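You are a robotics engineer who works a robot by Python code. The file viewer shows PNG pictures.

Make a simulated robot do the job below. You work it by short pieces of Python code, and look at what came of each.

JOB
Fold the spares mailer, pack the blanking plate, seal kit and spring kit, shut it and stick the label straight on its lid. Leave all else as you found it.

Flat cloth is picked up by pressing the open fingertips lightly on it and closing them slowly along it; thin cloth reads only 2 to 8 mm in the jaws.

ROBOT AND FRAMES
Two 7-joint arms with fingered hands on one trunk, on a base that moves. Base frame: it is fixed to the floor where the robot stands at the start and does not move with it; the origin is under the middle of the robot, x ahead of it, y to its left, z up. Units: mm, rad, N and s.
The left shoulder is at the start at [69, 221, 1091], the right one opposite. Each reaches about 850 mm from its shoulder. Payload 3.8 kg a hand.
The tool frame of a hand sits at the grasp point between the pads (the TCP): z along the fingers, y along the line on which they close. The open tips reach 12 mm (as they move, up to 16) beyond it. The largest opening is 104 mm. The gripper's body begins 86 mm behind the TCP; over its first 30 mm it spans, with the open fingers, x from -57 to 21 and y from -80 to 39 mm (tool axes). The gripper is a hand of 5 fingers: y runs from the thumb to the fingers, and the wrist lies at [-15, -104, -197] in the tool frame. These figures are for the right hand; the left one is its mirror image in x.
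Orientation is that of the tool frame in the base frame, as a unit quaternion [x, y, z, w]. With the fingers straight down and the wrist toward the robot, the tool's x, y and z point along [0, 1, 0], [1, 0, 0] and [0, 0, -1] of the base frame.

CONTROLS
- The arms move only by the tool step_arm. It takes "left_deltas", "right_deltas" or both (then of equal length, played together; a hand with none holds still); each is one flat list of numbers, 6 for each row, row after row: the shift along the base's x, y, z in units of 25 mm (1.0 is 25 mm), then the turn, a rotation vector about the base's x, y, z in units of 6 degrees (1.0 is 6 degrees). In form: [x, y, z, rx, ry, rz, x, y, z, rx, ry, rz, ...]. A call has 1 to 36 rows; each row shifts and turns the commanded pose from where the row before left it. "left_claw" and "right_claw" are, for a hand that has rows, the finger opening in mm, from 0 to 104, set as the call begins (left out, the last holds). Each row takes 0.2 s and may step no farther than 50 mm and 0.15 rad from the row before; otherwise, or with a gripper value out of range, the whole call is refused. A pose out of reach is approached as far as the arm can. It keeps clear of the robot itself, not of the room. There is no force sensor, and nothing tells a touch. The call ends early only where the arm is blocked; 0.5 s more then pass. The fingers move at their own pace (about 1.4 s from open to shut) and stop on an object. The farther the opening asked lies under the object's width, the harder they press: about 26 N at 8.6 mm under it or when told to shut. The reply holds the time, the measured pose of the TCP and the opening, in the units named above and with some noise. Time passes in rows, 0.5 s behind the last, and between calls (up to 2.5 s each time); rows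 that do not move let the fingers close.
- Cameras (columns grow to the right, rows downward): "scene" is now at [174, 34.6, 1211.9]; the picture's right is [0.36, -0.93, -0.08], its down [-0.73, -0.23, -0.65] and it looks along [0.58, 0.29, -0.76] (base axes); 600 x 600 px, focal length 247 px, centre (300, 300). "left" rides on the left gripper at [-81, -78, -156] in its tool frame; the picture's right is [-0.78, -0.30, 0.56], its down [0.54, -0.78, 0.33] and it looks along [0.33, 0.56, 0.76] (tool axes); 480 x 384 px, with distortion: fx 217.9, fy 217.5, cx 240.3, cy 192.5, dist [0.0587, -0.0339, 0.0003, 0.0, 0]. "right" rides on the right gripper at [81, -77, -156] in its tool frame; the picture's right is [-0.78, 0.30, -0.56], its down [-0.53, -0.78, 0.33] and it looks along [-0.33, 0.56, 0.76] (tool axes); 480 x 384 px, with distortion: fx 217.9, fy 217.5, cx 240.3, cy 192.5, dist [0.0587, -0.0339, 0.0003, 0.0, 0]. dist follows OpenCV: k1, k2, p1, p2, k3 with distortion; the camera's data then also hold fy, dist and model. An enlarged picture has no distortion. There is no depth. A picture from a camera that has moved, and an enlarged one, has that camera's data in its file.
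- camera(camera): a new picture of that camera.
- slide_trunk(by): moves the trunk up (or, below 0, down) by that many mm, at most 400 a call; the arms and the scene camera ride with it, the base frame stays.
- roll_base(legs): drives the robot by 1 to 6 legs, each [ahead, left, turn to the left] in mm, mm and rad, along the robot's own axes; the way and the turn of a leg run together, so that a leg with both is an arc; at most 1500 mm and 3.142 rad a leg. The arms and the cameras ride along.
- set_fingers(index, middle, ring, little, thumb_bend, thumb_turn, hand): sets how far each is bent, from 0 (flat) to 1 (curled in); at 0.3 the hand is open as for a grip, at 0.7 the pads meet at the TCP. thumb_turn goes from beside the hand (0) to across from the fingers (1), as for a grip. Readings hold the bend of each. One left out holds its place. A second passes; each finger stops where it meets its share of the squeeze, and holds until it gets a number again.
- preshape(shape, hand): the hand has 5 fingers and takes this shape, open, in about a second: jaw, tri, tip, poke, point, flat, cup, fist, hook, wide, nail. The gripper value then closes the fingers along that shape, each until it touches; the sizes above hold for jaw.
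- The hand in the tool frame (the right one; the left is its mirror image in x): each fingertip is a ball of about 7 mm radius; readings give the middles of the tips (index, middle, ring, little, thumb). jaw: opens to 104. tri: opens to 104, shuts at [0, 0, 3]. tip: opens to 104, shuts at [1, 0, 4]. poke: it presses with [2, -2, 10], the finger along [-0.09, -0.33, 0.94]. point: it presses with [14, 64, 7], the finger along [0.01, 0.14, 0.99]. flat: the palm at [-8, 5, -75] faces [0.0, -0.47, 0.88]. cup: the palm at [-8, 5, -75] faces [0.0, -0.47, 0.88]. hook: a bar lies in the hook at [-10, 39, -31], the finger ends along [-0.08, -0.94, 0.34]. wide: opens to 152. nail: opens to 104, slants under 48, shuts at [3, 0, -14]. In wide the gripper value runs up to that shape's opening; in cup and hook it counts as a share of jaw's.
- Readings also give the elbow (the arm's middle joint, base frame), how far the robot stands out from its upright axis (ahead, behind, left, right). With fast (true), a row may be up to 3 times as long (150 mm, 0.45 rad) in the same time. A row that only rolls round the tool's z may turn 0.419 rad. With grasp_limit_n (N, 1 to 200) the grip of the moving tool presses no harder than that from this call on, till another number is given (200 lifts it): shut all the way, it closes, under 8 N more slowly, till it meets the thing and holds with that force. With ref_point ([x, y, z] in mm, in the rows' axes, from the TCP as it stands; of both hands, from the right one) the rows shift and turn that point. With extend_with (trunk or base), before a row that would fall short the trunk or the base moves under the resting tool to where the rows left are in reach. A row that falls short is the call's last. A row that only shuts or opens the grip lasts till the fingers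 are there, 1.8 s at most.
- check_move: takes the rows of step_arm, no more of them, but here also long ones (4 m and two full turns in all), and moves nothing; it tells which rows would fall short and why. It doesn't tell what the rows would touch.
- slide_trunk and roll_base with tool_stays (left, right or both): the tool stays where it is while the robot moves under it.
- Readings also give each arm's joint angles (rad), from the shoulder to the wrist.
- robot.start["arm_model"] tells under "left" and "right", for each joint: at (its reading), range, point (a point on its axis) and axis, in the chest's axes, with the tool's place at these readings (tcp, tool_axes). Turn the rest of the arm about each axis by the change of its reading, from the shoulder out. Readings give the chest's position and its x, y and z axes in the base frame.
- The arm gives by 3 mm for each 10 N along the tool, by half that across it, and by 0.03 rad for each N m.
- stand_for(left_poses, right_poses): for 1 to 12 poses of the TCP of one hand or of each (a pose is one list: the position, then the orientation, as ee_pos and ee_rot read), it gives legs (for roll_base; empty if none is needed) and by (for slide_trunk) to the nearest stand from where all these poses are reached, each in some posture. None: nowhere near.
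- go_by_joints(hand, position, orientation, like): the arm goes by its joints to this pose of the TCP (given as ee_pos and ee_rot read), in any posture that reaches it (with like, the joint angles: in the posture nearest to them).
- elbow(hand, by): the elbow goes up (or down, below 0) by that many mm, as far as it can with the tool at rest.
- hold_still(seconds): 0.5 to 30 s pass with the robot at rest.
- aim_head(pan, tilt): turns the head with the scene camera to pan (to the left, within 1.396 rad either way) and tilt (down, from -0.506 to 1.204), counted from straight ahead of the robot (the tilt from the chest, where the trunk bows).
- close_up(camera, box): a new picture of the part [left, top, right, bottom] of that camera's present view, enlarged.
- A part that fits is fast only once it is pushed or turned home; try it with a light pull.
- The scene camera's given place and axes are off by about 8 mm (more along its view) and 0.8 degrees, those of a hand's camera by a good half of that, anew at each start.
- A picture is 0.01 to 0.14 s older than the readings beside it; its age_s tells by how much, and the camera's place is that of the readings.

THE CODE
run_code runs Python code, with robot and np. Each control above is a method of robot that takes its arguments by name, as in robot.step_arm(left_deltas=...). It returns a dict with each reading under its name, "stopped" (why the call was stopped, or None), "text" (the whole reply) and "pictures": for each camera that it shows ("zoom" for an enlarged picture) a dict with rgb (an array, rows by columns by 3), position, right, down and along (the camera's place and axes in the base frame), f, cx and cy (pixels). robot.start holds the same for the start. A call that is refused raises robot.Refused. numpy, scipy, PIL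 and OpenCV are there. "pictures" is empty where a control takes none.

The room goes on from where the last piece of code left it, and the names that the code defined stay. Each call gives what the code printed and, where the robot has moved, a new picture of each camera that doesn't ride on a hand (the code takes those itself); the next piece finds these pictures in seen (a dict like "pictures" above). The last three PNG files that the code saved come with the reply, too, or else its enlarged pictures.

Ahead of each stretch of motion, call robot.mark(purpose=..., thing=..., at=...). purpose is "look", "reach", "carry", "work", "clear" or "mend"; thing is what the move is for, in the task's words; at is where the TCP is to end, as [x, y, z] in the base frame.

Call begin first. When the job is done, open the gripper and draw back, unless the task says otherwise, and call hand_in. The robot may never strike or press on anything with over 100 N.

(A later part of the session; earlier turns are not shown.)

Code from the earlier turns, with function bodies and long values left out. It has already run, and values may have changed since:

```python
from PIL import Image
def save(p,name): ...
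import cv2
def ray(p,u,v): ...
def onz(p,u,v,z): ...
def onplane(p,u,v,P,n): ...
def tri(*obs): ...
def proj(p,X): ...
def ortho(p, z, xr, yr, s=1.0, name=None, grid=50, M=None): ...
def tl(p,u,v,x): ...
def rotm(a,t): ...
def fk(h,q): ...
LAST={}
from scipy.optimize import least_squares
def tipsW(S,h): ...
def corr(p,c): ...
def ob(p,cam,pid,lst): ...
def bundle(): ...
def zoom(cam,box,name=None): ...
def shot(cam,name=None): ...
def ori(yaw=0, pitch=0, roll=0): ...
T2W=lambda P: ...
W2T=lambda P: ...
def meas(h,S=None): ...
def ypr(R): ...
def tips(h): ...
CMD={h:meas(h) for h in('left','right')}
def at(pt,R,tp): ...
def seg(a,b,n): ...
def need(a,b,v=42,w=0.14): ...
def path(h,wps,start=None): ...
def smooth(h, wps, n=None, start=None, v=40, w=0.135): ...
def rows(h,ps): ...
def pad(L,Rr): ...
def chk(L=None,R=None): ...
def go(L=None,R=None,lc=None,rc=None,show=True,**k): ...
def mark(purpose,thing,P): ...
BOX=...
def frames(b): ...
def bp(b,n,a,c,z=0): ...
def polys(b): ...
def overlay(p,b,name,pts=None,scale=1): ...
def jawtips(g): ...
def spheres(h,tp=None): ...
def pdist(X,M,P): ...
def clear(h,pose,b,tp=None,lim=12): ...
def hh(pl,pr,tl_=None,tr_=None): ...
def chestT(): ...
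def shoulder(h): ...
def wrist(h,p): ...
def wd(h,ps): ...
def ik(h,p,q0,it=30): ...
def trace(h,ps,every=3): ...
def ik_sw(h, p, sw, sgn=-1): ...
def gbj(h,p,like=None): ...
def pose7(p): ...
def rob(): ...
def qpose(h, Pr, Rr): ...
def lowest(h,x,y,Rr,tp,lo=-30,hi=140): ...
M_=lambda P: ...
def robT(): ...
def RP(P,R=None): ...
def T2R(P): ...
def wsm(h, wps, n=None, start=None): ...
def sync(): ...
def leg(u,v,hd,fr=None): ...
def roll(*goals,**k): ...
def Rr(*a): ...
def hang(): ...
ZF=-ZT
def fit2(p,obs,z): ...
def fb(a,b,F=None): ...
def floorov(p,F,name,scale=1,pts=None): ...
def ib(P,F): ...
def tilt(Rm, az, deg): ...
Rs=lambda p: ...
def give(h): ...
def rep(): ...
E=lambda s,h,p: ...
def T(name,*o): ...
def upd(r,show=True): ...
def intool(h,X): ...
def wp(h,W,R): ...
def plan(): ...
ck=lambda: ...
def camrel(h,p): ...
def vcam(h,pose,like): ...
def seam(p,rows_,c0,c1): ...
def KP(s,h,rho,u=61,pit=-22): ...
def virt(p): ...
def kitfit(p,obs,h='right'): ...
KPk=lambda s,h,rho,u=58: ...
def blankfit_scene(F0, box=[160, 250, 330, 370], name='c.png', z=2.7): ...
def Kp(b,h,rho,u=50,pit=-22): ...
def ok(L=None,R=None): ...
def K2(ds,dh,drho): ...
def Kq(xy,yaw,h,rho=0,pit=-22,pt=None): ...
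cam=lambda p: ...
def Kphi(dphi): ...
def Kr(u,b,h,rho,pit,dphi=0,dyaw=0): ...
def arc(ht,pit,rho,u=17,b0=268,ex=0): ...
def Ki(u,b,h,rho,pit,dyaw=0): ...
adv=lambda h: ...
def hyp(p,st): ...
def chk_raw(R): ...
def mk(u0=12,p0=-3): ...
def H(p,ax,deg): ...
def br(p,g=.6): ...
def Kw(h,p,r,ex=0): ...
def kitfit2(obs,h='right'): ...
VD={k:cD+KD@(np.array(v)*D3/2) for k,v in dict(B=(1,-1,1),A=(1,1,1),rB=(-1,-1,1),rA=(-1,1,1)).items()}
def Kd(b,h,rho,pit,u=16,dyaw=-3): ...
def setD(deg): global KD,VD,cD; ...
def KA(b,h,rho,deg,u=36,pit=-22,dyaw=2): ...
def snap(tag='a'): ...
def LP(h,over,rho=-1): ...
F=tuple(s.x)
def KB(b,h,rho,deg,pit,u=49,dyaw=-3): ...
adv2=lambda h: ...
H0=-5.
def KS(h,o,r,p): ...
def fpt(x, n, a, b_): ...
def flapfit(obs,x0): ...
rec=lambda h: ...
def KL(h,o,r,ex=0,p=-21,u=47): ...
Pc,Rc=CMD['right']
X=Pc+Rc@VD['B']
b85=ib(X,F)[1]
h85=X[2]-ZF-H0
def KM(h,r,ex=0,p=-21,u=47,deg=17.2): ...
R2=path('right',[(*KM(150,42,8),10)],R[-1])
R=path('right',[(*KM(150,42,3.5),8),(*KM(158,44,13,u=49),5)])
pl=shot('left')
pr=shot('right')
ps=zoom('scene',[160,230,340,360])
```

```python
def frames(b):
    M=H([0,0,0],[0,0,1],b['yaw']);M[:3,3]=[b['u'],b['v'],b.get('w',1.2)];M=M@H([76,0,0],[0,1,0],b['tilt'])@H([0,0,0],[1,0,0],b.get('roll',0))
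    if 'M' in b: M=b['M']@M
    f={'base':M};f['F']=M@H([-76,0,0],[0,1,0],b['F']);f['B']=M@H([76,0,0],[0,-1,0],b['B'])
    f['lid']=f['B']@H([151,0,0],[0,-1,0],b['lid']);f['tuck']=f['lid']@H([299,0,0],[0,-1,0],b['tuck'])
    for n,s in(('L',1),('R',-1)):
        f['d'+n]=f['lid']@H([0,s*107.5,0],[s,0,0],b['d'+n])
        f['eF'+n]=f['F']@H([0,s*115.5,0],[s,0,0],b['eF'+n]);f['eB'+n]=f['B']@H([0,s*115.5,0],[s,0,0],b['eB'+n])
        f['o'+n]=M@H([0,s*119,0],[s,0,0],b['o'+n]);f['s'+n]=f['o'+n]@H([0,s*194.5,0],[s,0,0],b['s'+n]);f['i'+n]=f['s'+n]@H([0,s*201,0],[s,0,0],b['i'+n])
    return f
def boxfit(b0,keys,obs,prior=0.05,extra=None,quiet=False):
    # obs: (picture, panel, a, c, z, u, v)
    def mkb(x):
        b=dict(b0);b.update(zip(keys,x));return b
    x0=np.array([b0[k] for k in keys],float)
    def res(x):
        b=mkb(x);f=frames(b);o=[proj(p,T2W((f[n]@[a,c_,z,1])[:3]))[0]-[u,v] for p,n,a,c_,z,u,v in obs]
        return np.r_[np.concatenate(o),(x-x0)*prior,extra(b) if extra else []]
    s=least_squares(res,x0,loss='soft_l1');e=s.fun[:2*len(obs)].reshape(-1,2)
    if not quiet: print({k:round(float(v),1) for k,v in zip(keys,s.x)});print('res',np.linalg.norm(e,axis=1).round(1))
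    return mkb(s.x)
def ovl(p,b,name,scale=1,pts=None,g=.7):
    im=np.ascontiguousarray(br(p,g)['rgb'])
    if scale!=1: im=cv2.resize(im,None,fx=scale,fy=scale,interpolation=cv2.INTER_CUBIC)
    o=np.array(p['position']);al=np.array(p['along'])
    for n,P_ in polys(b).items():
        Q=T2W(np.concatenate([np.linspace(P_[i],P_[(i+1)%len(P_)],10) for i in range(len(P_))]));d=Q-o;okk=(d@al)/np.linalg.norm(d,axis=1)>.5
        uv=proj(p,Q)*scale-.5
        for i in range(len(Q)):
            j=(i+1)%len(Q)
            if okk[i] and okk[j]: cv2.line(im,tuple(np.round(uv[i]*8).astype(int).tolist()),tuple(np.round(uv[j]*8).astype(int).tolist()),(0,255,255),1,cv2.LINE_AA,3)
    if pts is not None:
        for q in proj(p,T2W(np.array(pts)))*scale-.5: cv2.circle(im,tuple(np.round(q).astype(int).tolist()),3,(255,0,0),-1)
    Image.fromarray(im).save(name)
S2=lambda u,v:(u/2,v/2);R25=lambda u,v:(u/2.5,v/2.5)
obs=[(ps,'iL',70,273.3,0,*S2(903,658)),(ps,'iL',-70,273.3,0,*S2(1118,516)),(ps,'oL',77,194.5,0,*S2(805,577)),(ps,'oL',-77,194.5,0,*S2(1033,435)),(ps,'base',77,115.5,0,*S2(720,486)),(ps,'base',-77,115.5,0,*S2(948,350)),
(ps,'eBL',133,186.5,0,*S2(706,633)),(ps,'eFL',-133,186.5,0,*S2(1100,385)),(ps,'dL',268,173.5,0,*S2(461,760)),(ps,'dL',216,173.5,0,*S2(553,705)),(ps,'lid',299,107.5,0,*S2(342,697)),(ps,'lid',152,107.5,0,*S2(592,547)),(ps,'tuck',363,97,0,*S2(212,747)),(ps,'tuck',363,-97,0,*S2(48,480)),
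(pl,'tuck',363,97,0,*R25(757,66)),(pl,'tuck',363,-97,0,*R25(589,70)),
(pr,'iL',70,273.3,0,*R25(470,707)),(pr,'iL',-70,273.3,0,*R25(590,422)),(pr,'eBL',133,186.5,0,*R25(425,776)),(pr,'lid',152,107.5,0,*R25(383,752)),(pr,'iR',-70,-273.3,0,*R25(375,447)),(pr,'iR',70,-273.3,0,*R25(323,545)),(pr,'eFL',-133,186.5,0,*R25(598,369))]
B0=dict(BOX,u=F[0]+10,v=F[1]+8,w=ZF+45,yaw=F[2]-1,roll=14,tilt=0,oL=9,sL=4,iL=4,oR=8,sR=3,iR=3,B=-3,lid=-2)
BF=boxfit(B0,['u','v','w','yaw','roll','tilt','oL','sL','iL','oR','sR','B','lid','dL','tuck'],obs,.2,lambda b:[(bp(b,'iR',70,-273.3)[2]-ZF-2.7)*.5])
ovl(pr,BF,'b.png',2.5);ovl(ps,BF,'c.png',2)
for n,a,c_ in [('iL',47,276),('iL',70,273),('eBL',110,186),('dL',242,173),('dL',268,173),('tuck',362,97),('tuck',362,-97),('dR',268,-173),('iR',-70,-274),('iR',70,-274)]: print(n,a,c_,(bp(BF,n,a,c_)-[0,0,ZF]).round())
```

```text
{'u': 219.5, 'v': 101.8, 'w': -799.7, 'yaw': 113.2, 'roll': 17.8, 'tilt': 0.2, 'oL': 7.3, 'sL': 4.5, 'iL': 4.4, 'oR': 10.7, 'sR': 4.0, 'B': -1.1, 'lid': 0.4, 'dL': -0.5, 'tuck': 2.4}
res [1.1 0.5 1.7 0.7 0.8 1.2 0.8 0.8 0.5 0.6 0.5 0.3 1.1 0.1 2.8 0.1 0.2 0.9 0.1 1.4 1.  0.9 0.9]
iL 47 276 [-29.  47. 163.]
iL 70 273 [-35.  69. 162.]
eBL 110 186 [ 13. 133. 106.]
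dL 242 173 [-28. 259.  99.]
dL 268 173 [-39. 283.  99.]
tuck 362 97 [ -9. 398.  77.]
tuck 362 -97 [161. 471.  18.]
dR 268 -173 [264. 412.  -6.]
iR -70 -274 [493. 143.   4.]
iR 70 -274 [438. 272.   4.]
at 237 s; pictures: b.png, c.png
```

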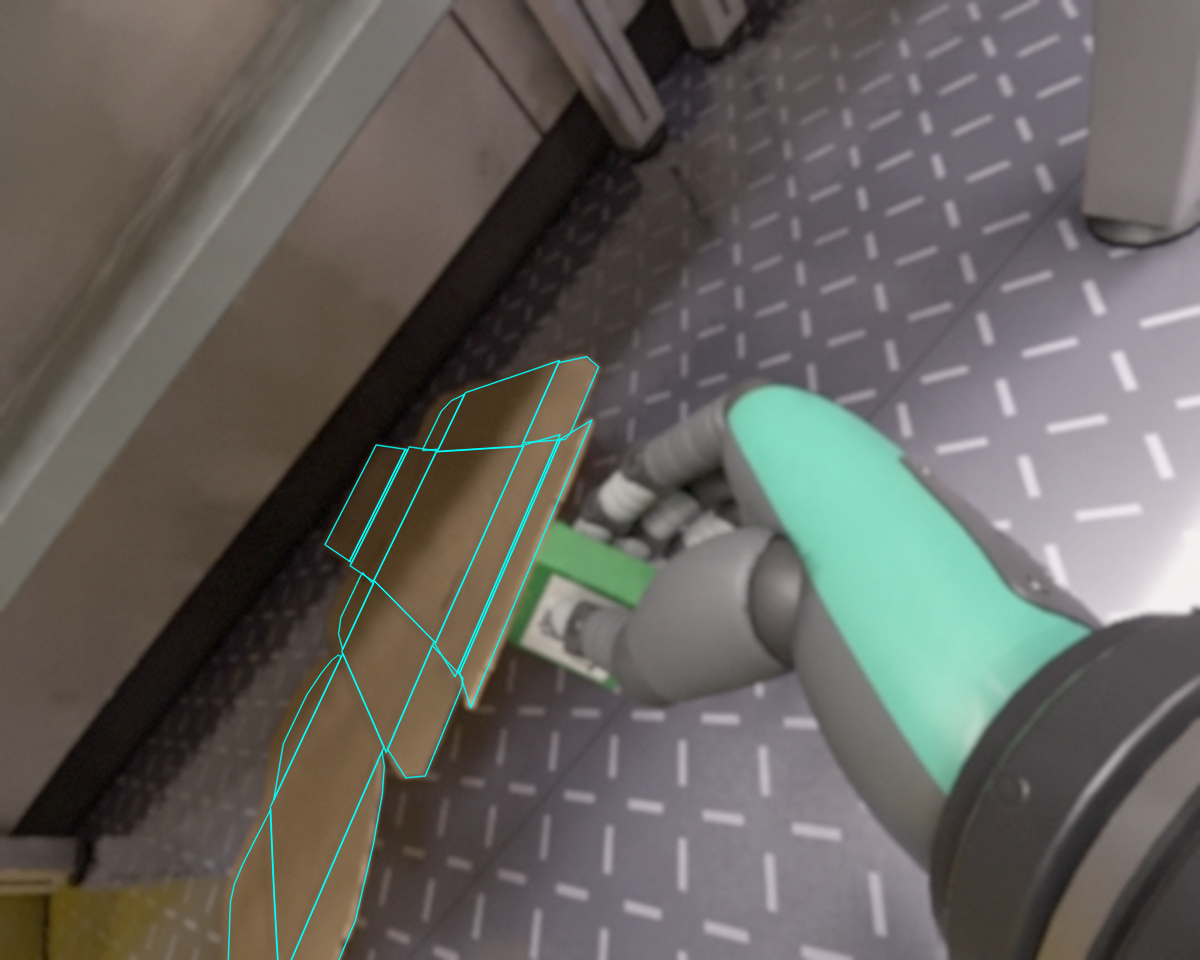

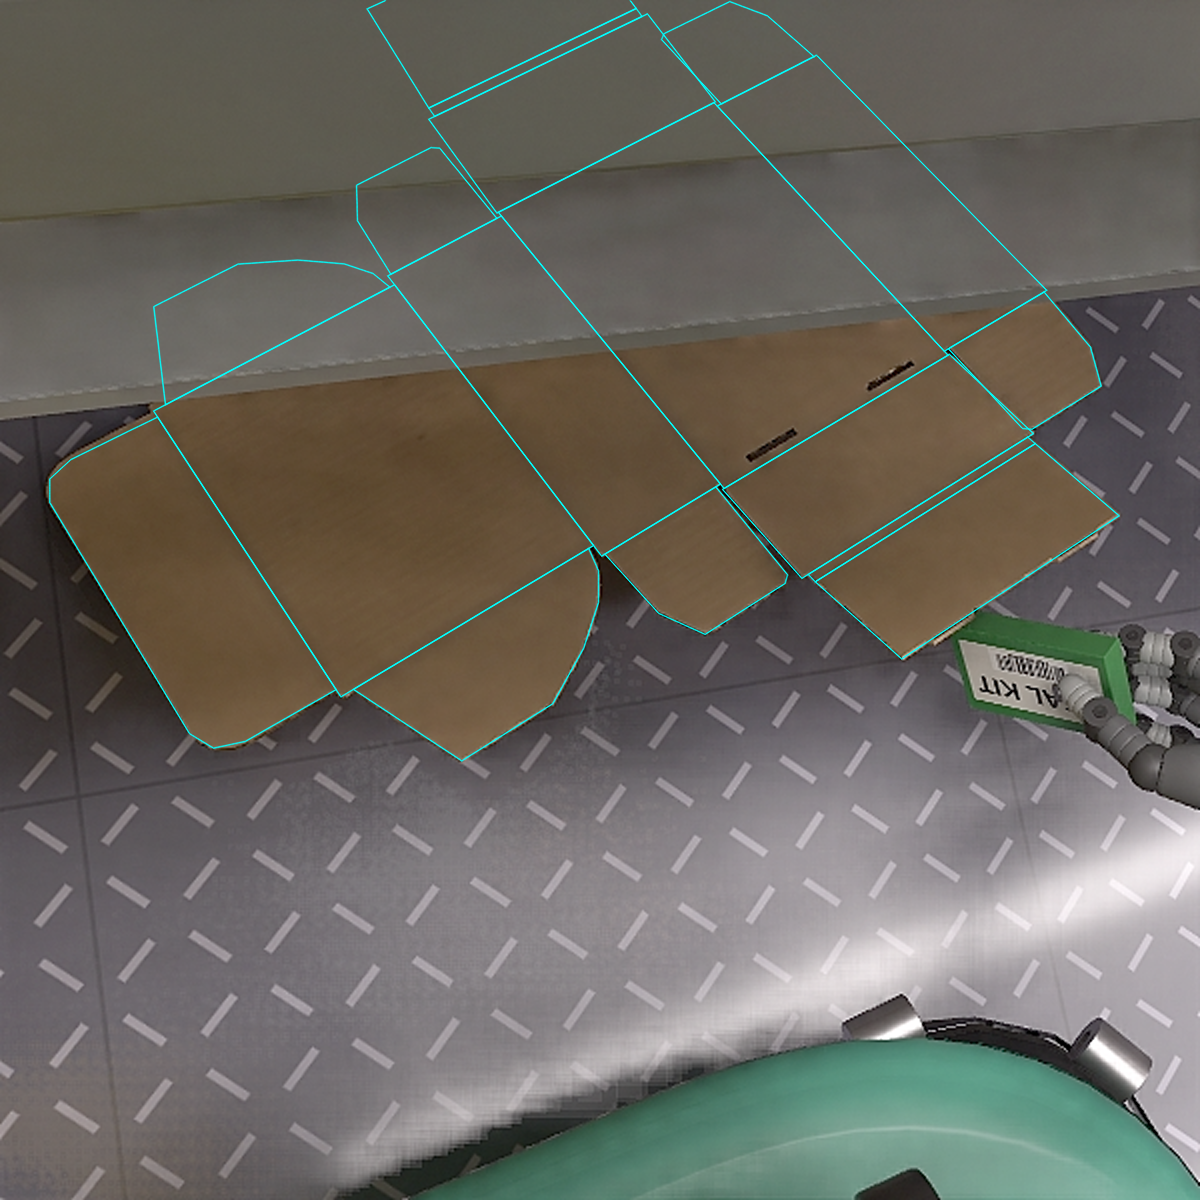

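```python
Pc,Rc=CMD['right'];setD(17.2);print(ib(Pc+Rc@VD['B'],F))
KN=lambda b,h,r,u=53:KB(b,h+H0,r,17.2,-21,u)
R=path('right',[(*KN(206,186,40),10)]);print(wd('right',R),wrist('right',R[-1])-[0,0,ZF],T2R(wrist('right',R[-1])));ok(R=R)
mark('mend','fallen mailer blank',R[-1][0])
go(R=R)
pr=zoom('right',[120,130,330,298]);Image.fromarray(br(pr)['rgb']).resize((1200,960),Image.BICUBIC).save('b.png')
ps=zoom('scene',[160,230,340,360]);Image.fromarray(br(ps)['rgb']).resize((1200,1200),Image.BICUBIC).save('c.png')
```

```text
[ 49.  232.7]
[604. 599. 594. 589. 584. 579. 574. 569. 565. 560.] [-231.9  -51.7  322. ] [ 165.4 -333.   322. ]
check 10 rows: every row is in reach
right fingertips at the last pose, as now bent (base frame): [[643.0, -52.0, 223.0], [636.0, -56.0, 208.0], [626.0, -62.0, 197.0], [613.0, -75.0, 188.0], [619.0, -40.0, 225.0]]
t 239.9 stopped None
  left [-260.6  616.9 -580.5] [ -5.  -19.7  -0.2] err [ 0.1 -0.   0.1] grip 80.1 elbow [-479.  718. -104.] q [-31 104 -30 190  25 -49  60]
  right [ -39.5   -1.4 -626.1] [-51.9 -15.8  63.3] err [-1.2 -0.4  1.5] grip 9.7 elbow [-384.   24. -241.] q [  0   0  37 111 -57  54 208]
at 240 s; pictures: scene, b.png, c.png
```

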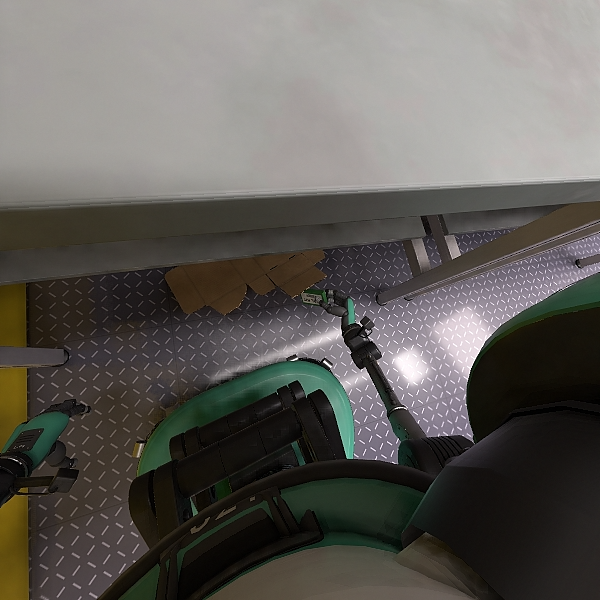

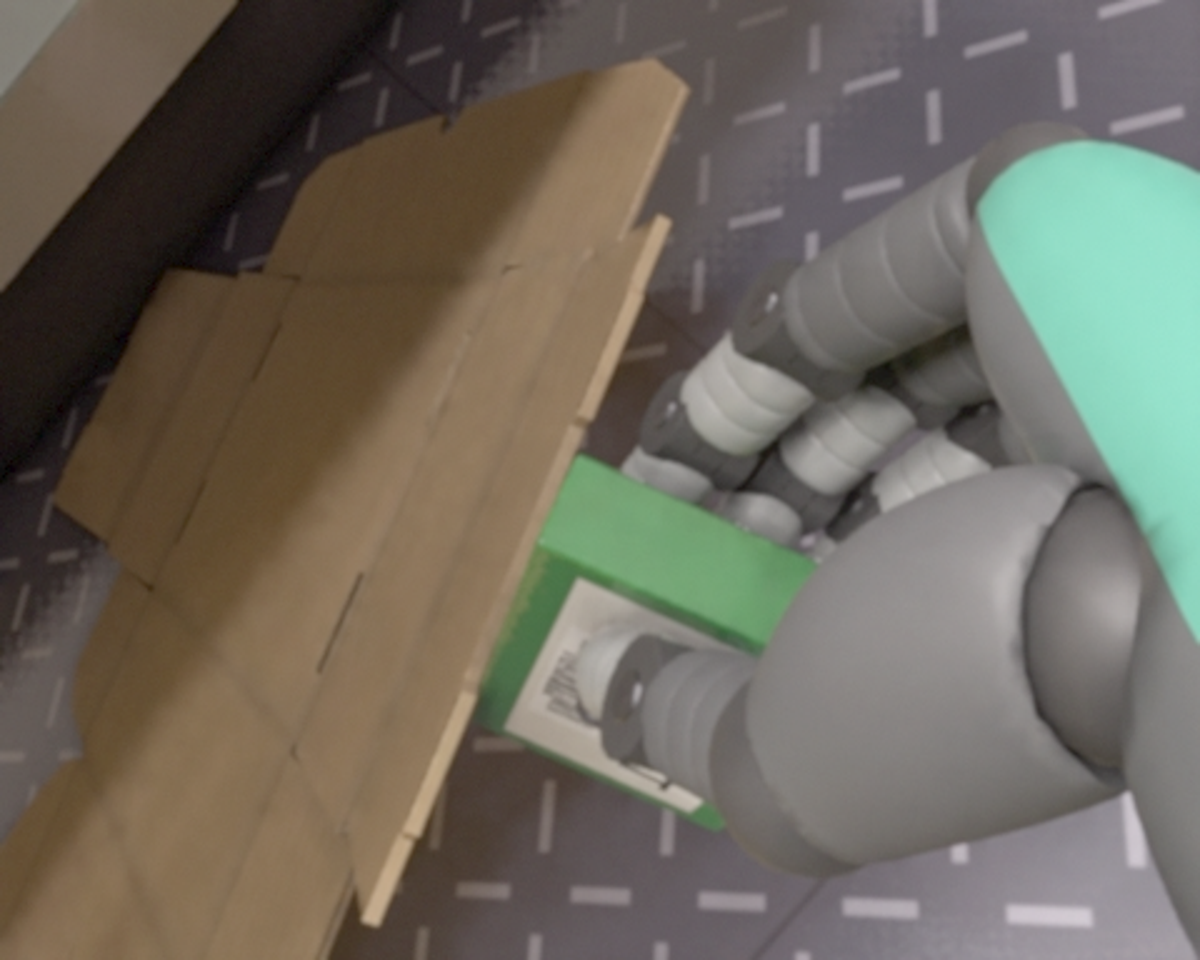

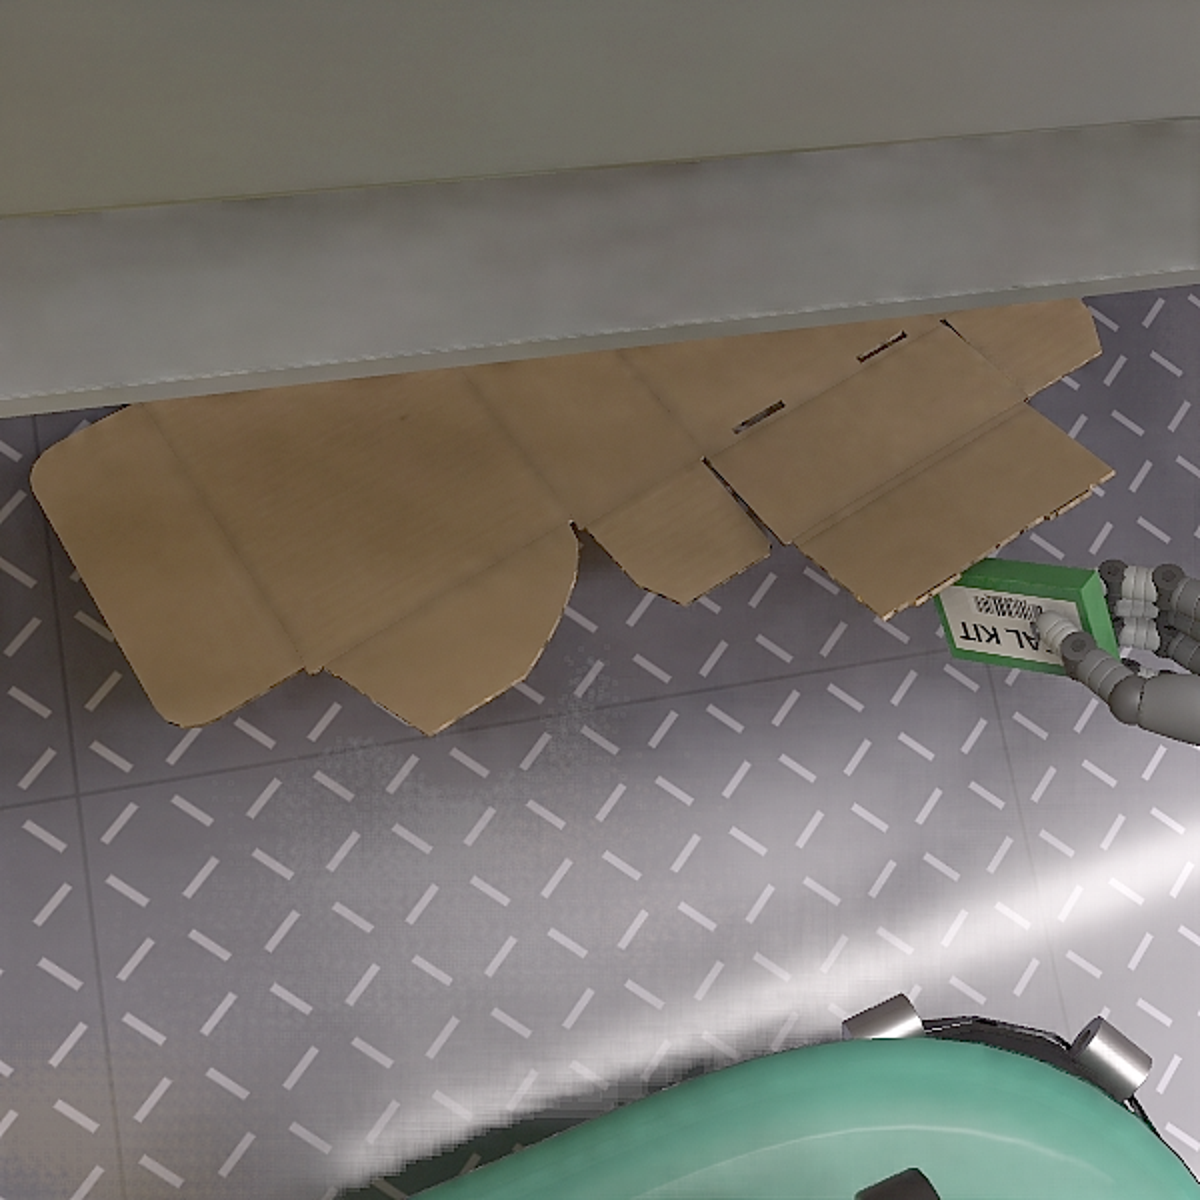

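```python
s0=shot('scene');l0=shot('left');r0=shot('right')
Image.fromarray(br(s0)['rgb']).resize((1200,1200),Image.BICUBIC).save('a.png')
Image.fromarray(br(l0)['rgb']).resize((960,768),Image.BICUBIC).save('b.png')
Image.fromarray(br(r0)['rgb']).resize((960,768),Image.BICUBIC).save('c.png')
print(LAST.keys())
```

```text
dict_keys(['stopped', 't', 'left_ee_pos', 'left_ee_rot', 'left_grip_width', 'left_shape', 'left_bend', 'left_fingertips', 'left_joint angles', 'left_elbow', 'right_ee_pos', 'right_ee_rot', 'right_grip_width', 'right_shape', 'right_bend', 'right_fingertips', 'right_joint angles', 'right_elbow', 'trunk travel left (down, up)', 'robot x, y, heading', 'stands out', 'chest position', 'chest axes', 'head pan, tilt', 'arm_model', "left joints allow a turn about the tool's z of", "right joints allow a turn about the tool's z of", 'stopped in row 9 (right hand)', 'stopped in row 6 (left hand)', 'left hand out of reach, approached as far as the arm can', 'right hand out of reach, approached as far as the arm can'])
at 240 s; pictures: a.png, b.png, c.png
```

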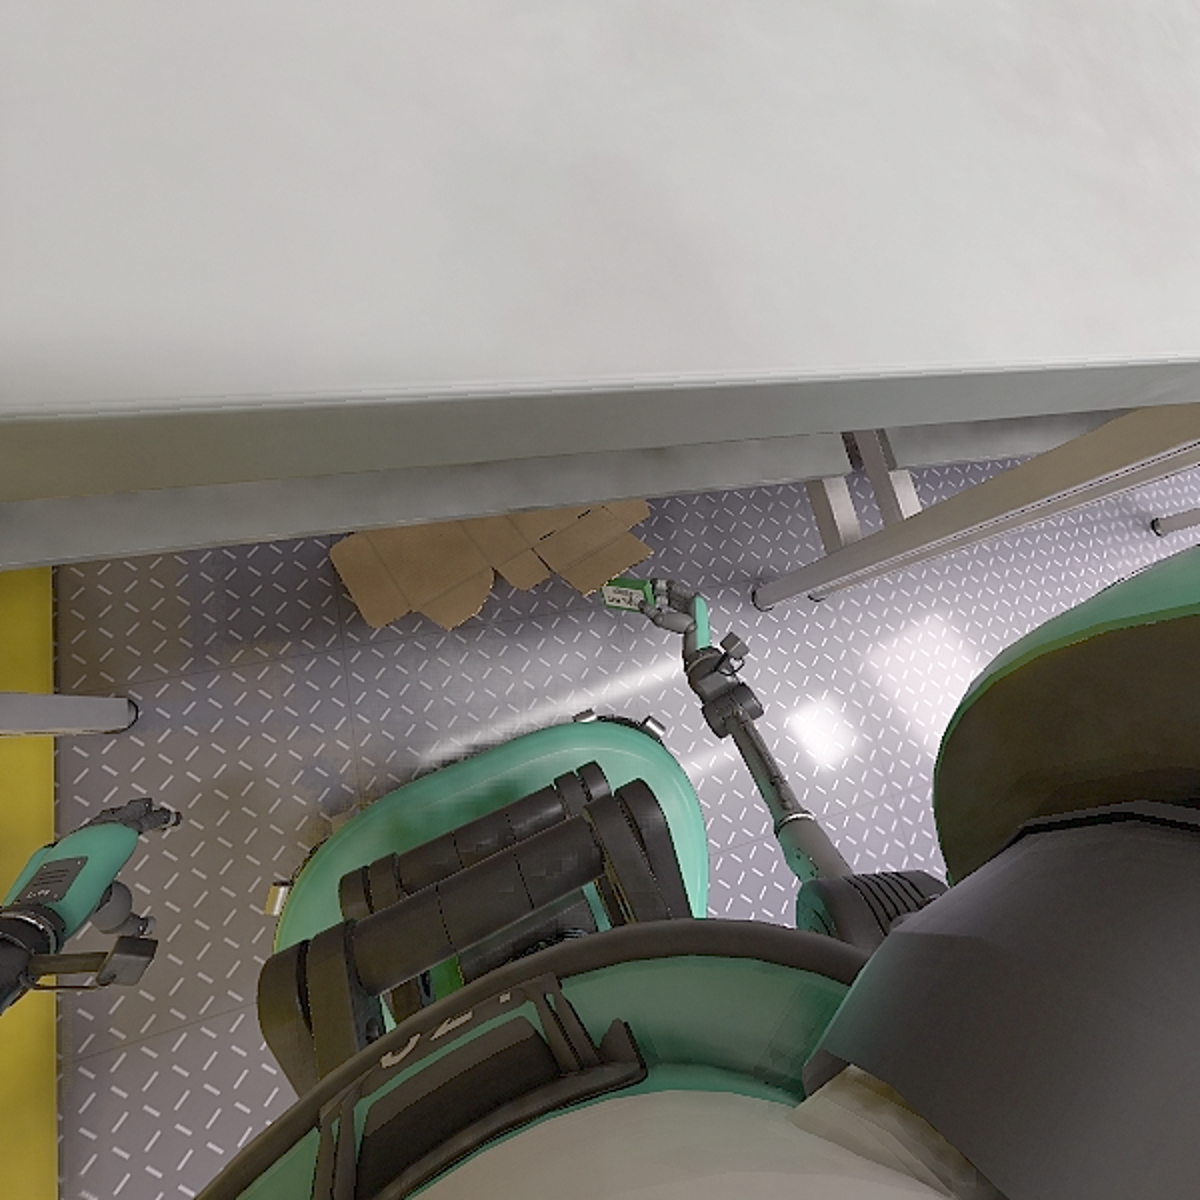

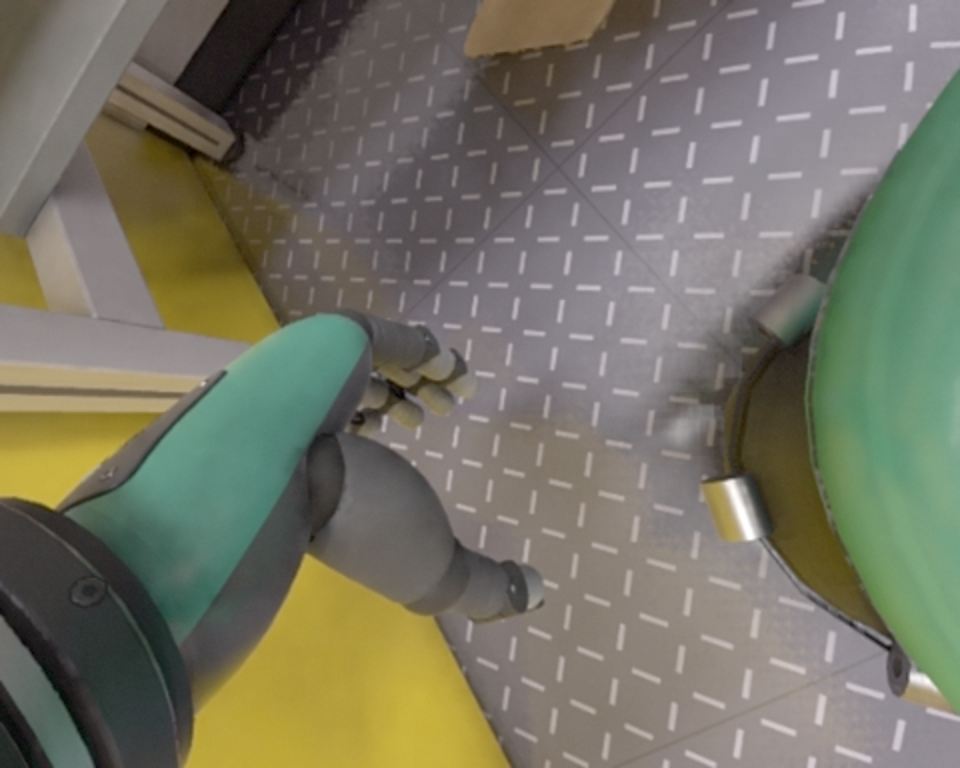

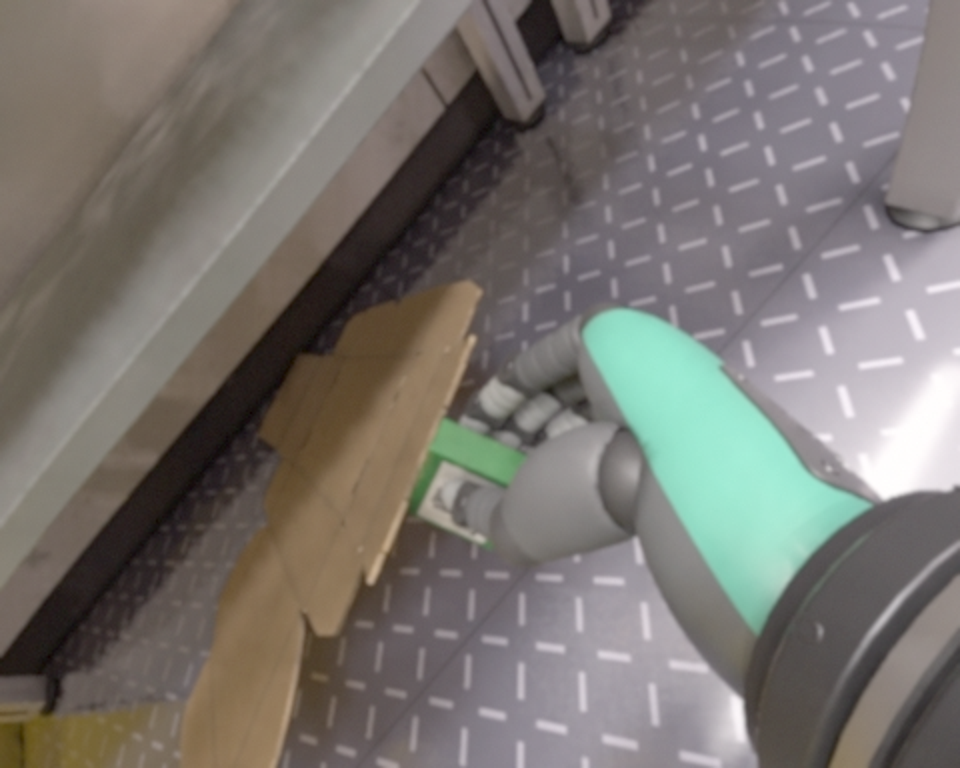

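```python
pr=zoom('right',[80,130,290,298]);pr2=zoom('right',[60,240,240,384]);pl=zoom('left',[210,0,330,96]);ps=zoom('scene',[160,230,340,360])
for p,n in((pr,'a'),(pr2,'b'),(pl,'c')):
    im=Image.fromarray(br(p)['rgb']);print(im.size);im.resize((im.size[0]*2,im.size[1]*2),Image.BICUBIC).save(n+'.png')
print(np.asarray(ps['rgb']).shape)
```

```text
(480, 384)
(480, 384)
(480, 384)
(600, 600, 3)
at 240 s; pictures: a.png, b.png, c.png
```

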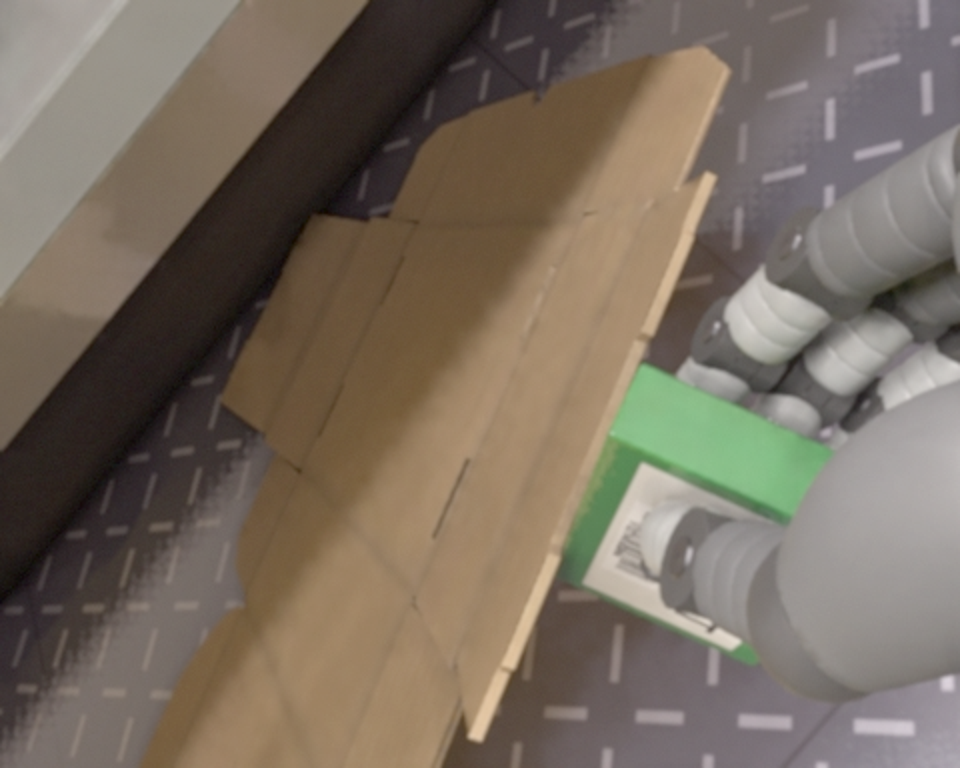

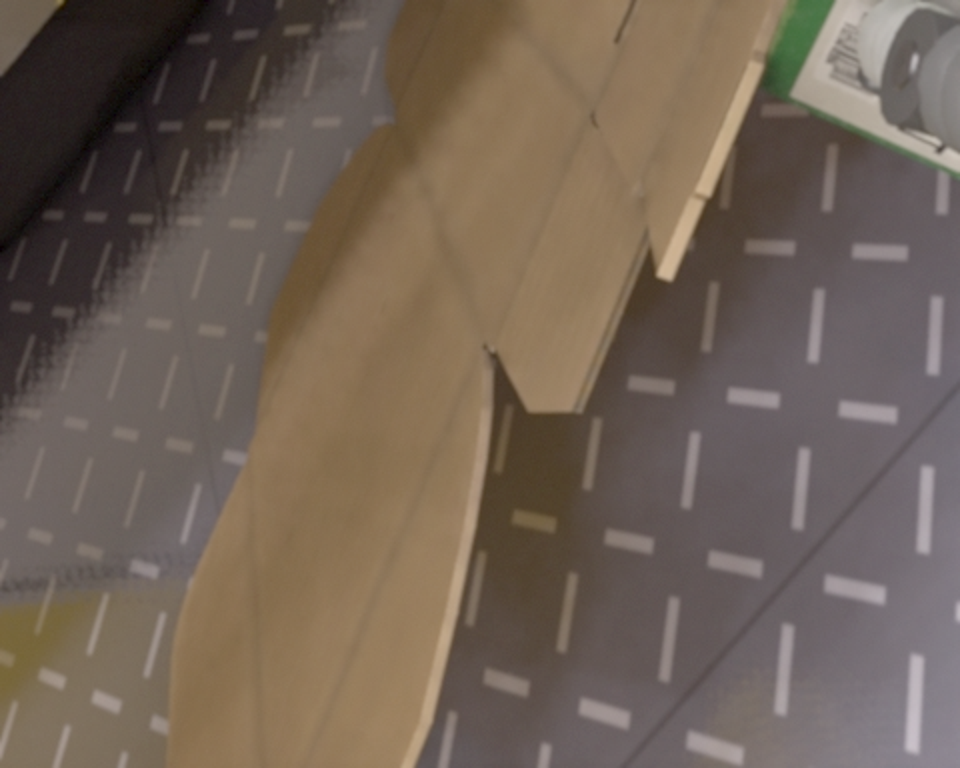

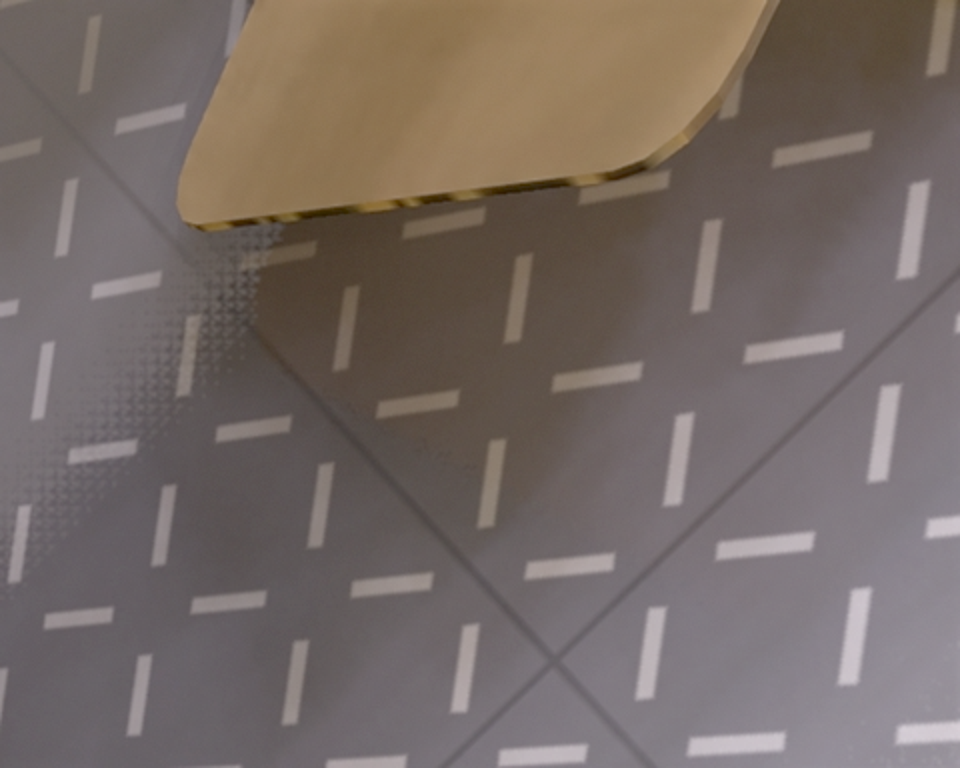

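```python
o=[]
def A2(p,n,a,c_,z,x,y): o.append((p,n,a,c_,z,x/2,y/2))
z=1.3
A2(pr,'iL',70,274,z,468,736);A2(pr,'iL',-70,274,z,706,171);A2(pr,'base',77,119,z,414,600);A2(pr,'base',-77,119,z,584,213)
A2(pr,'base',77,-119,z,298,470);A2(pr,'base',-77,-119,z,415,221);A2(pr,'iR',-70,-274,z,315,214);A2(pr,'iR',70,-274,z,222,401);A2(pr,'eFL',-133,186.5,z,722,62)
A2(pr2,'lid',152,107.5,z,487,347);A2(pr2,'eBL',133,186.5,z,574,411);A2(pr2,'eBL',145.5,162,z,528,410);A2(pr2,'dL',216,173.5,z,418,722)
A2(pl,'tuck',368,-83,z,190,222);A2(pl,'tuck',368,83,z,608,174)
for n,a,c_,x,y in[('iL',70,274,886,618),('iL',-70,274,1115,472),('oL',77,194.5,789,544),('oL',-77,194.5,1028,399),('base',77,119,704,458),('base',-77,119,943,320),('eBL',133,186.5,684,603),('eFL',-133,186.5,1101,351),('dL',268,173.5,431,736),('dL',216,173.5,524,679),('lid',299,107.5,314,673),('lid',152,107.5,572,521),('tuck',362,97,180,725),('tuck',362,-97,31,473)]: A2(ps,n,a,c_,z,x,y)
b0=dict(BF);b0['roll']=22;b0['w']=-785
BF2=boxfit(b0,['u','v','w','yaw','tilt','roll','B','lid','tuck','dL','oL','sL','iL','oR','sR'],o,prior=.08)
for n,a,c_ in[('dL',216,173.5),('dL',268,173.5),('dL',242,140),('lid',242,107.5),('tuck',348,102.5),('tuck',368,83),('tuck',368,0),('tuck',368,-83),('eBL',133,186.5),('eBL',83,186.5),('iL',70,274),('iL',-70,274),('iR',-70,-274),('iR',70,-274),('dR',242,-173)]:
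    print(n,a,c_,(bp(BF2,n,a,c_)-[0,0,ZF]).round())
ovl(ps,BF2,'a.png',2);ovl(r0,BF2,'b.png',2);ovl(pl,BF2,'c.png',2)
```

```text
{'u': 224.9, 'v': 108.5, 'w': -776.3, 'yaw': 112.6, 'tilt': 0.8, 'roll': 21.4, 'B': -2.3, 'lid': -0.2, 'tuck': 2.4, 'dL': 2.7, 'oL': 6.1, 'sL': 7.2, 'iL': 5.3, 'oR': 8.2, 'sR': 3.2}
res [1.1 1.2 1.5 2.9 0.6 1.2 0.9 0.3 2.8 3.  0.5 2.5 0.7 0.2 4.1 1.5 1.  1.8 1.2 1.5 0.9 0.4 1.3 1.9 3.  1.  2.1 1.7 4.6]
dL 216 173.5 [ -8. 246. 132.]
dL 268 173.5 [-29. 294. 129.]
dL 242 140 [ 10. 282. 117.]
lid 242 107.5 [ 37. 293. 103.]
tuck 348 102.5 [ -0. 392.  98.]
tuck 368 83 [  9. 417.  90.]
tuck 368 0 [ 80. 447.  60.]
tuck 368 -83 [152. 476.  30.]
eBL 133 186.5 [ 12. 165. 138.]
eBL 83 186.5 [ 32. 119. 141.]
iL 70 274 [-23.  83. 202.]
iL -70 274 [ 30. -46. 204.]
iR -70 -274 [495. 144.   5.]
iR 70 -274 [441. 273.   3.]
dR 242 -173 [279. 392.   1.]
at 240 s; pictures: a.png, b.png, c.png
```

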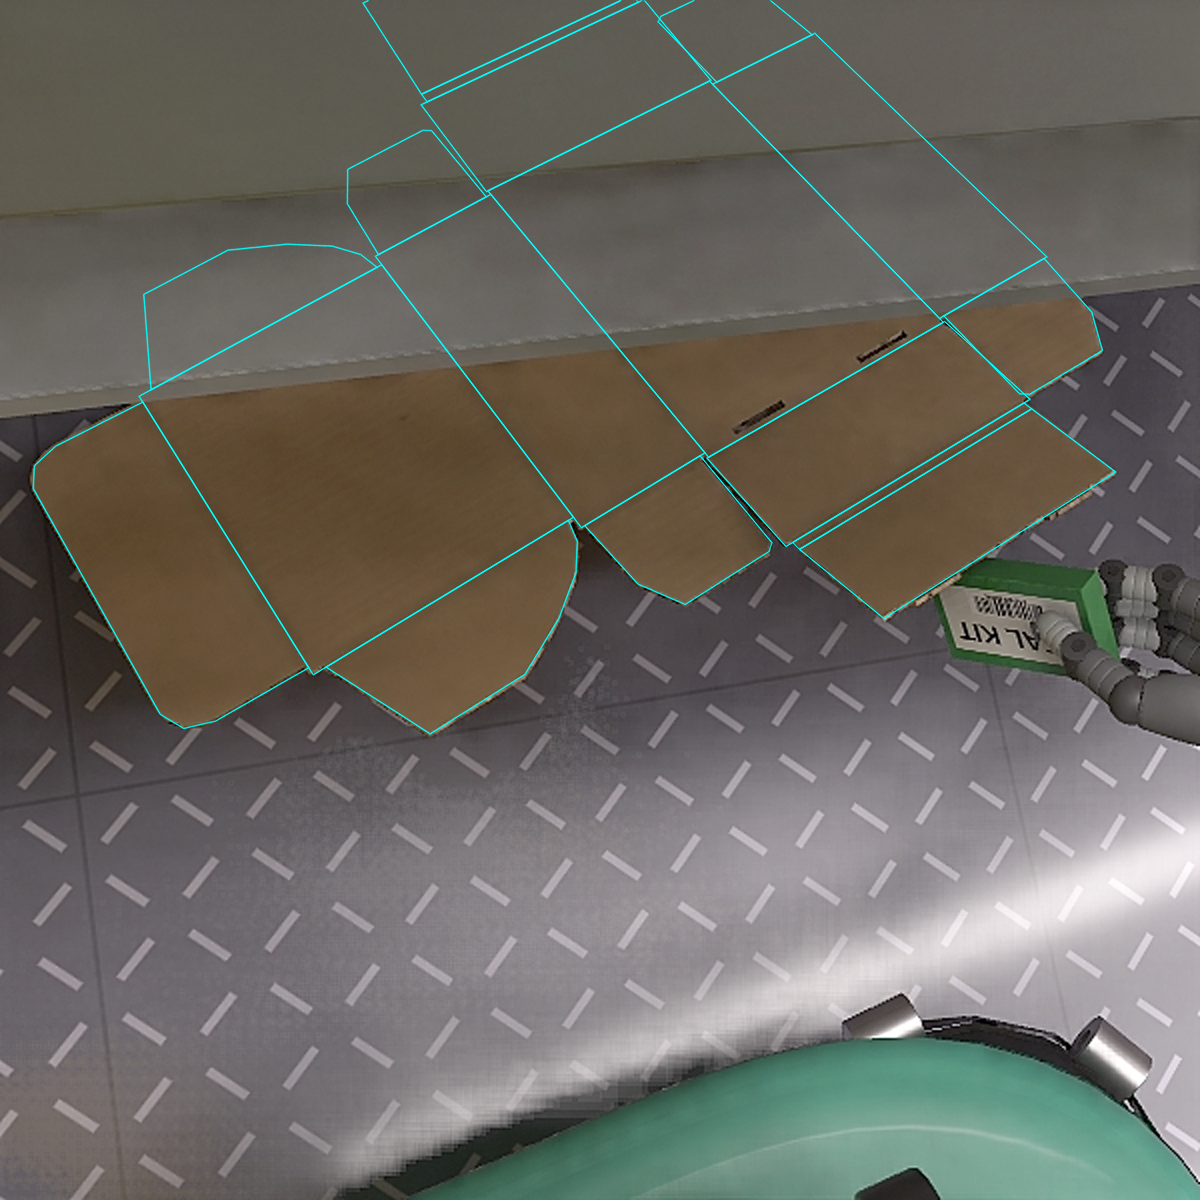

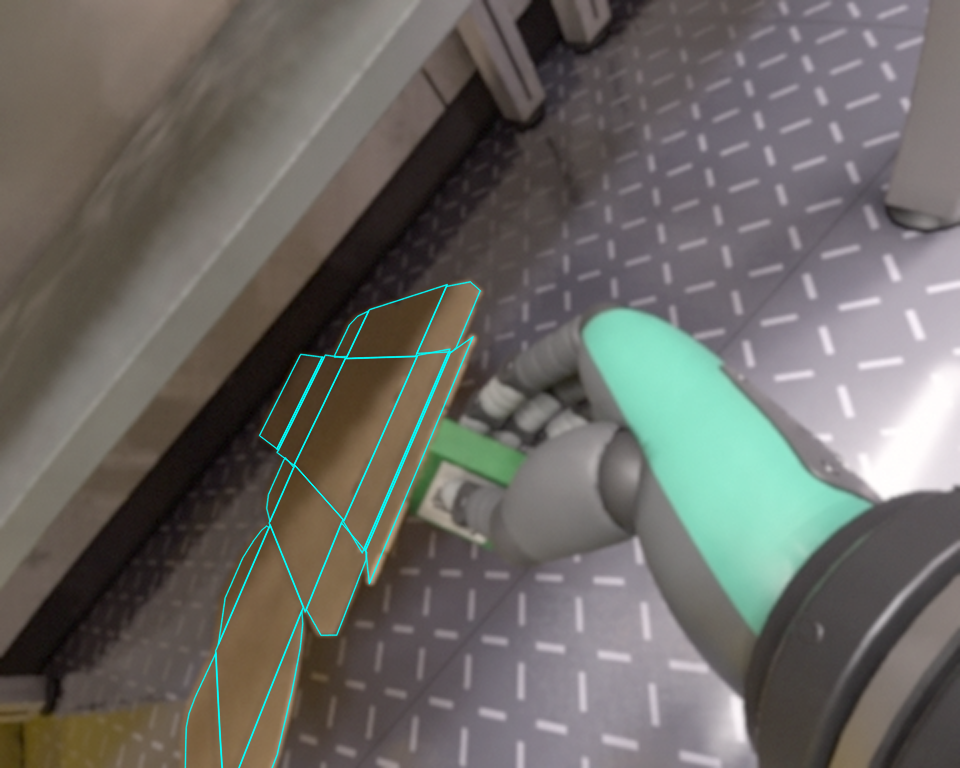

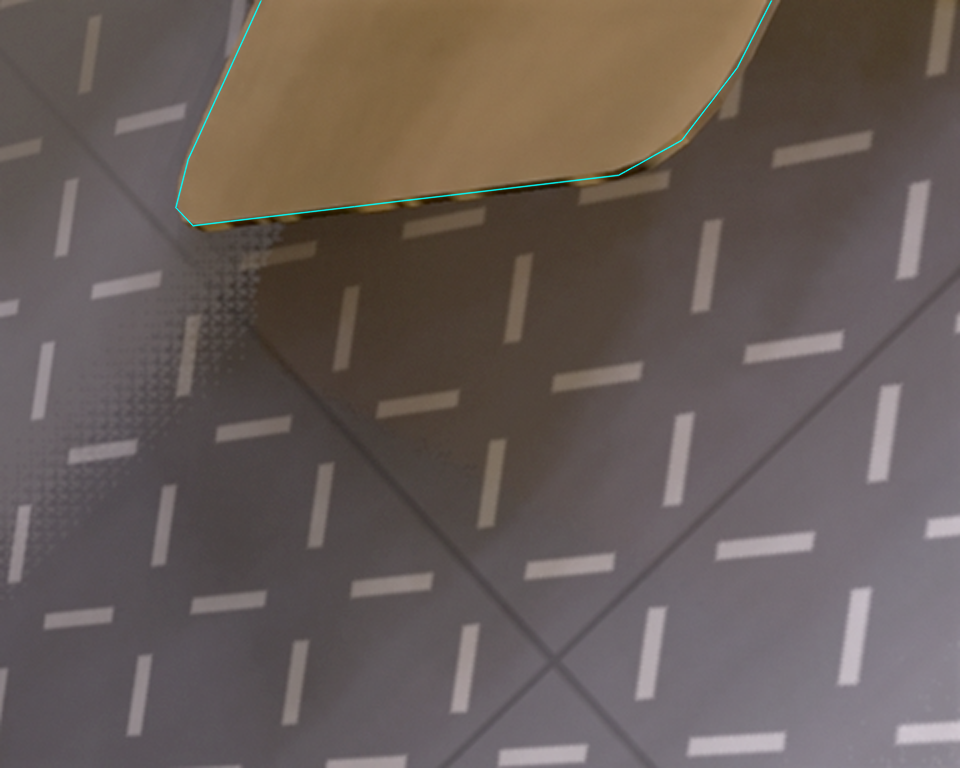

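```python
print(robT(),shoulder('left'),shoulder('right'))
pR=CMD['right']
def shs(st):
    a=np.radians(st[2]);Rz=rotm([0,0,1],a);return [np.array([st[0],st[1],0])+Rz@T2R(shoulder(h)) for h in('left','right')]
f=frames(BF2)
def pinch(pan,a,c_,az=0,extra=11):
    # palm-up left pinch on panel; az: approach turned about the normal (neg = from the lid side)
    M=f[pan];n=M[:3,2];z=-M[:3,1];z=rotm(n,np.radians(az))@z;y=-n;x=np.cross(y,z);R=np.c_[x,y,z]
    R=rotm(M[:3,0],np.radians(extra))@R
    return (M@[a,c_,0,1])[:3],R
for az in(0,-20,-35):
    p=pinch('dL',242,148,az);print(az,p[0]-[0,0,ZF],ypr(p[1]),'wrist',wrist('left',p)-[0,0,ZF])
for st in[(-453,247,10),(-440,225,3),(-425,215,-2),(-430,200,-5),(-437,185,-10),(-437,166,-15),(-450,170,-15),(-460,160,-20)]:
    sl,sr=shs(st);h_=hyp(pR,st)
    print(st,'sh',sl[:2].round(),sr[:2].round(),'wdL',[round(np.linalg.norm(wrist('left',pinch('dL',242,148,az))-sl)) for az in(0,-20,-35)],'wdR',round(np.linalg.norm(wrist('right',pR)-sr)),'wristR',T2R(wrist('right',h_)).round())
    print('    ',chk_raw(path('right',[h_]))[:200])
```

```text
(array([-452.9,  247.2, -849.5]), np.float64(0.17564211286908304)) [-339.6  490.6   20.8] [-261.2   55.4   20.8]
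0 [  2.8 278.9 120. ] [-152.   -54.7    5.5] wrist [-88.5 234.9 319.5]
-20 [  2.8 278.9 120. ] [-152.   -54.7   25.5] wrist [-110.5  299.5  311.8]
-35 [  2.8 278.9 120. ] [-152.   -54.7   40.5] wrist [-114.   349.   297.5]
(-453, 247, 10) sh [-339.  490.] [-261.   55.] wdL [1445, 1439, 1447] wdR 1402 wristR [ 166. -333.  322.]
     every row is in reach
(-440, 225, 3) sh [-298.  453.] [-273.   11.] wdL [1432, 1429, 1438] wdR 1400 wristR [ 193. -287.  322.]
     every row is in reach
(-425, 215, -2) sh [-263.  429.] [-278.  -13.] wdL [1425, 1422, 1432] wdR 1399 wristR [ 202. -260.  322.]
     every row is in reach
(-430, 200, -5) sh [-257.  406.] [-295.  -35.] wdL [1421, 1420, 1431] wdR 1399 wristR [ 219. -234.  322.]
     every row is in reach
(-437, 185, -10) sh [-247.  375.] [-323.  -61.] wdL [1416, 1417, 1429] wdR 1401 wristR [ 243. -198.  322.]
     every row is in reach
(-437, 166, -15) sh [-231.  338.] [-345.  -89.] wdL [1411, 1414, 1427] wdR 1403 wristR [ 254. -157.  322.]
     every row is in reach
(-450, 170, -15) sh [-244.  342.] [-358.  -85.] wdL [1413, 1415, 1428] wdR 1404 wristR [ 268. -158.  322.]
     every row is in reach
(-460, 160, -20) sh [-240.  314.] [-390. -102.] wdL [1411, 1414, 1428] wdR 1408 wristR [ 287. -121.  322.]
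     every row is in reach
at 240 s; pictures: scene
```

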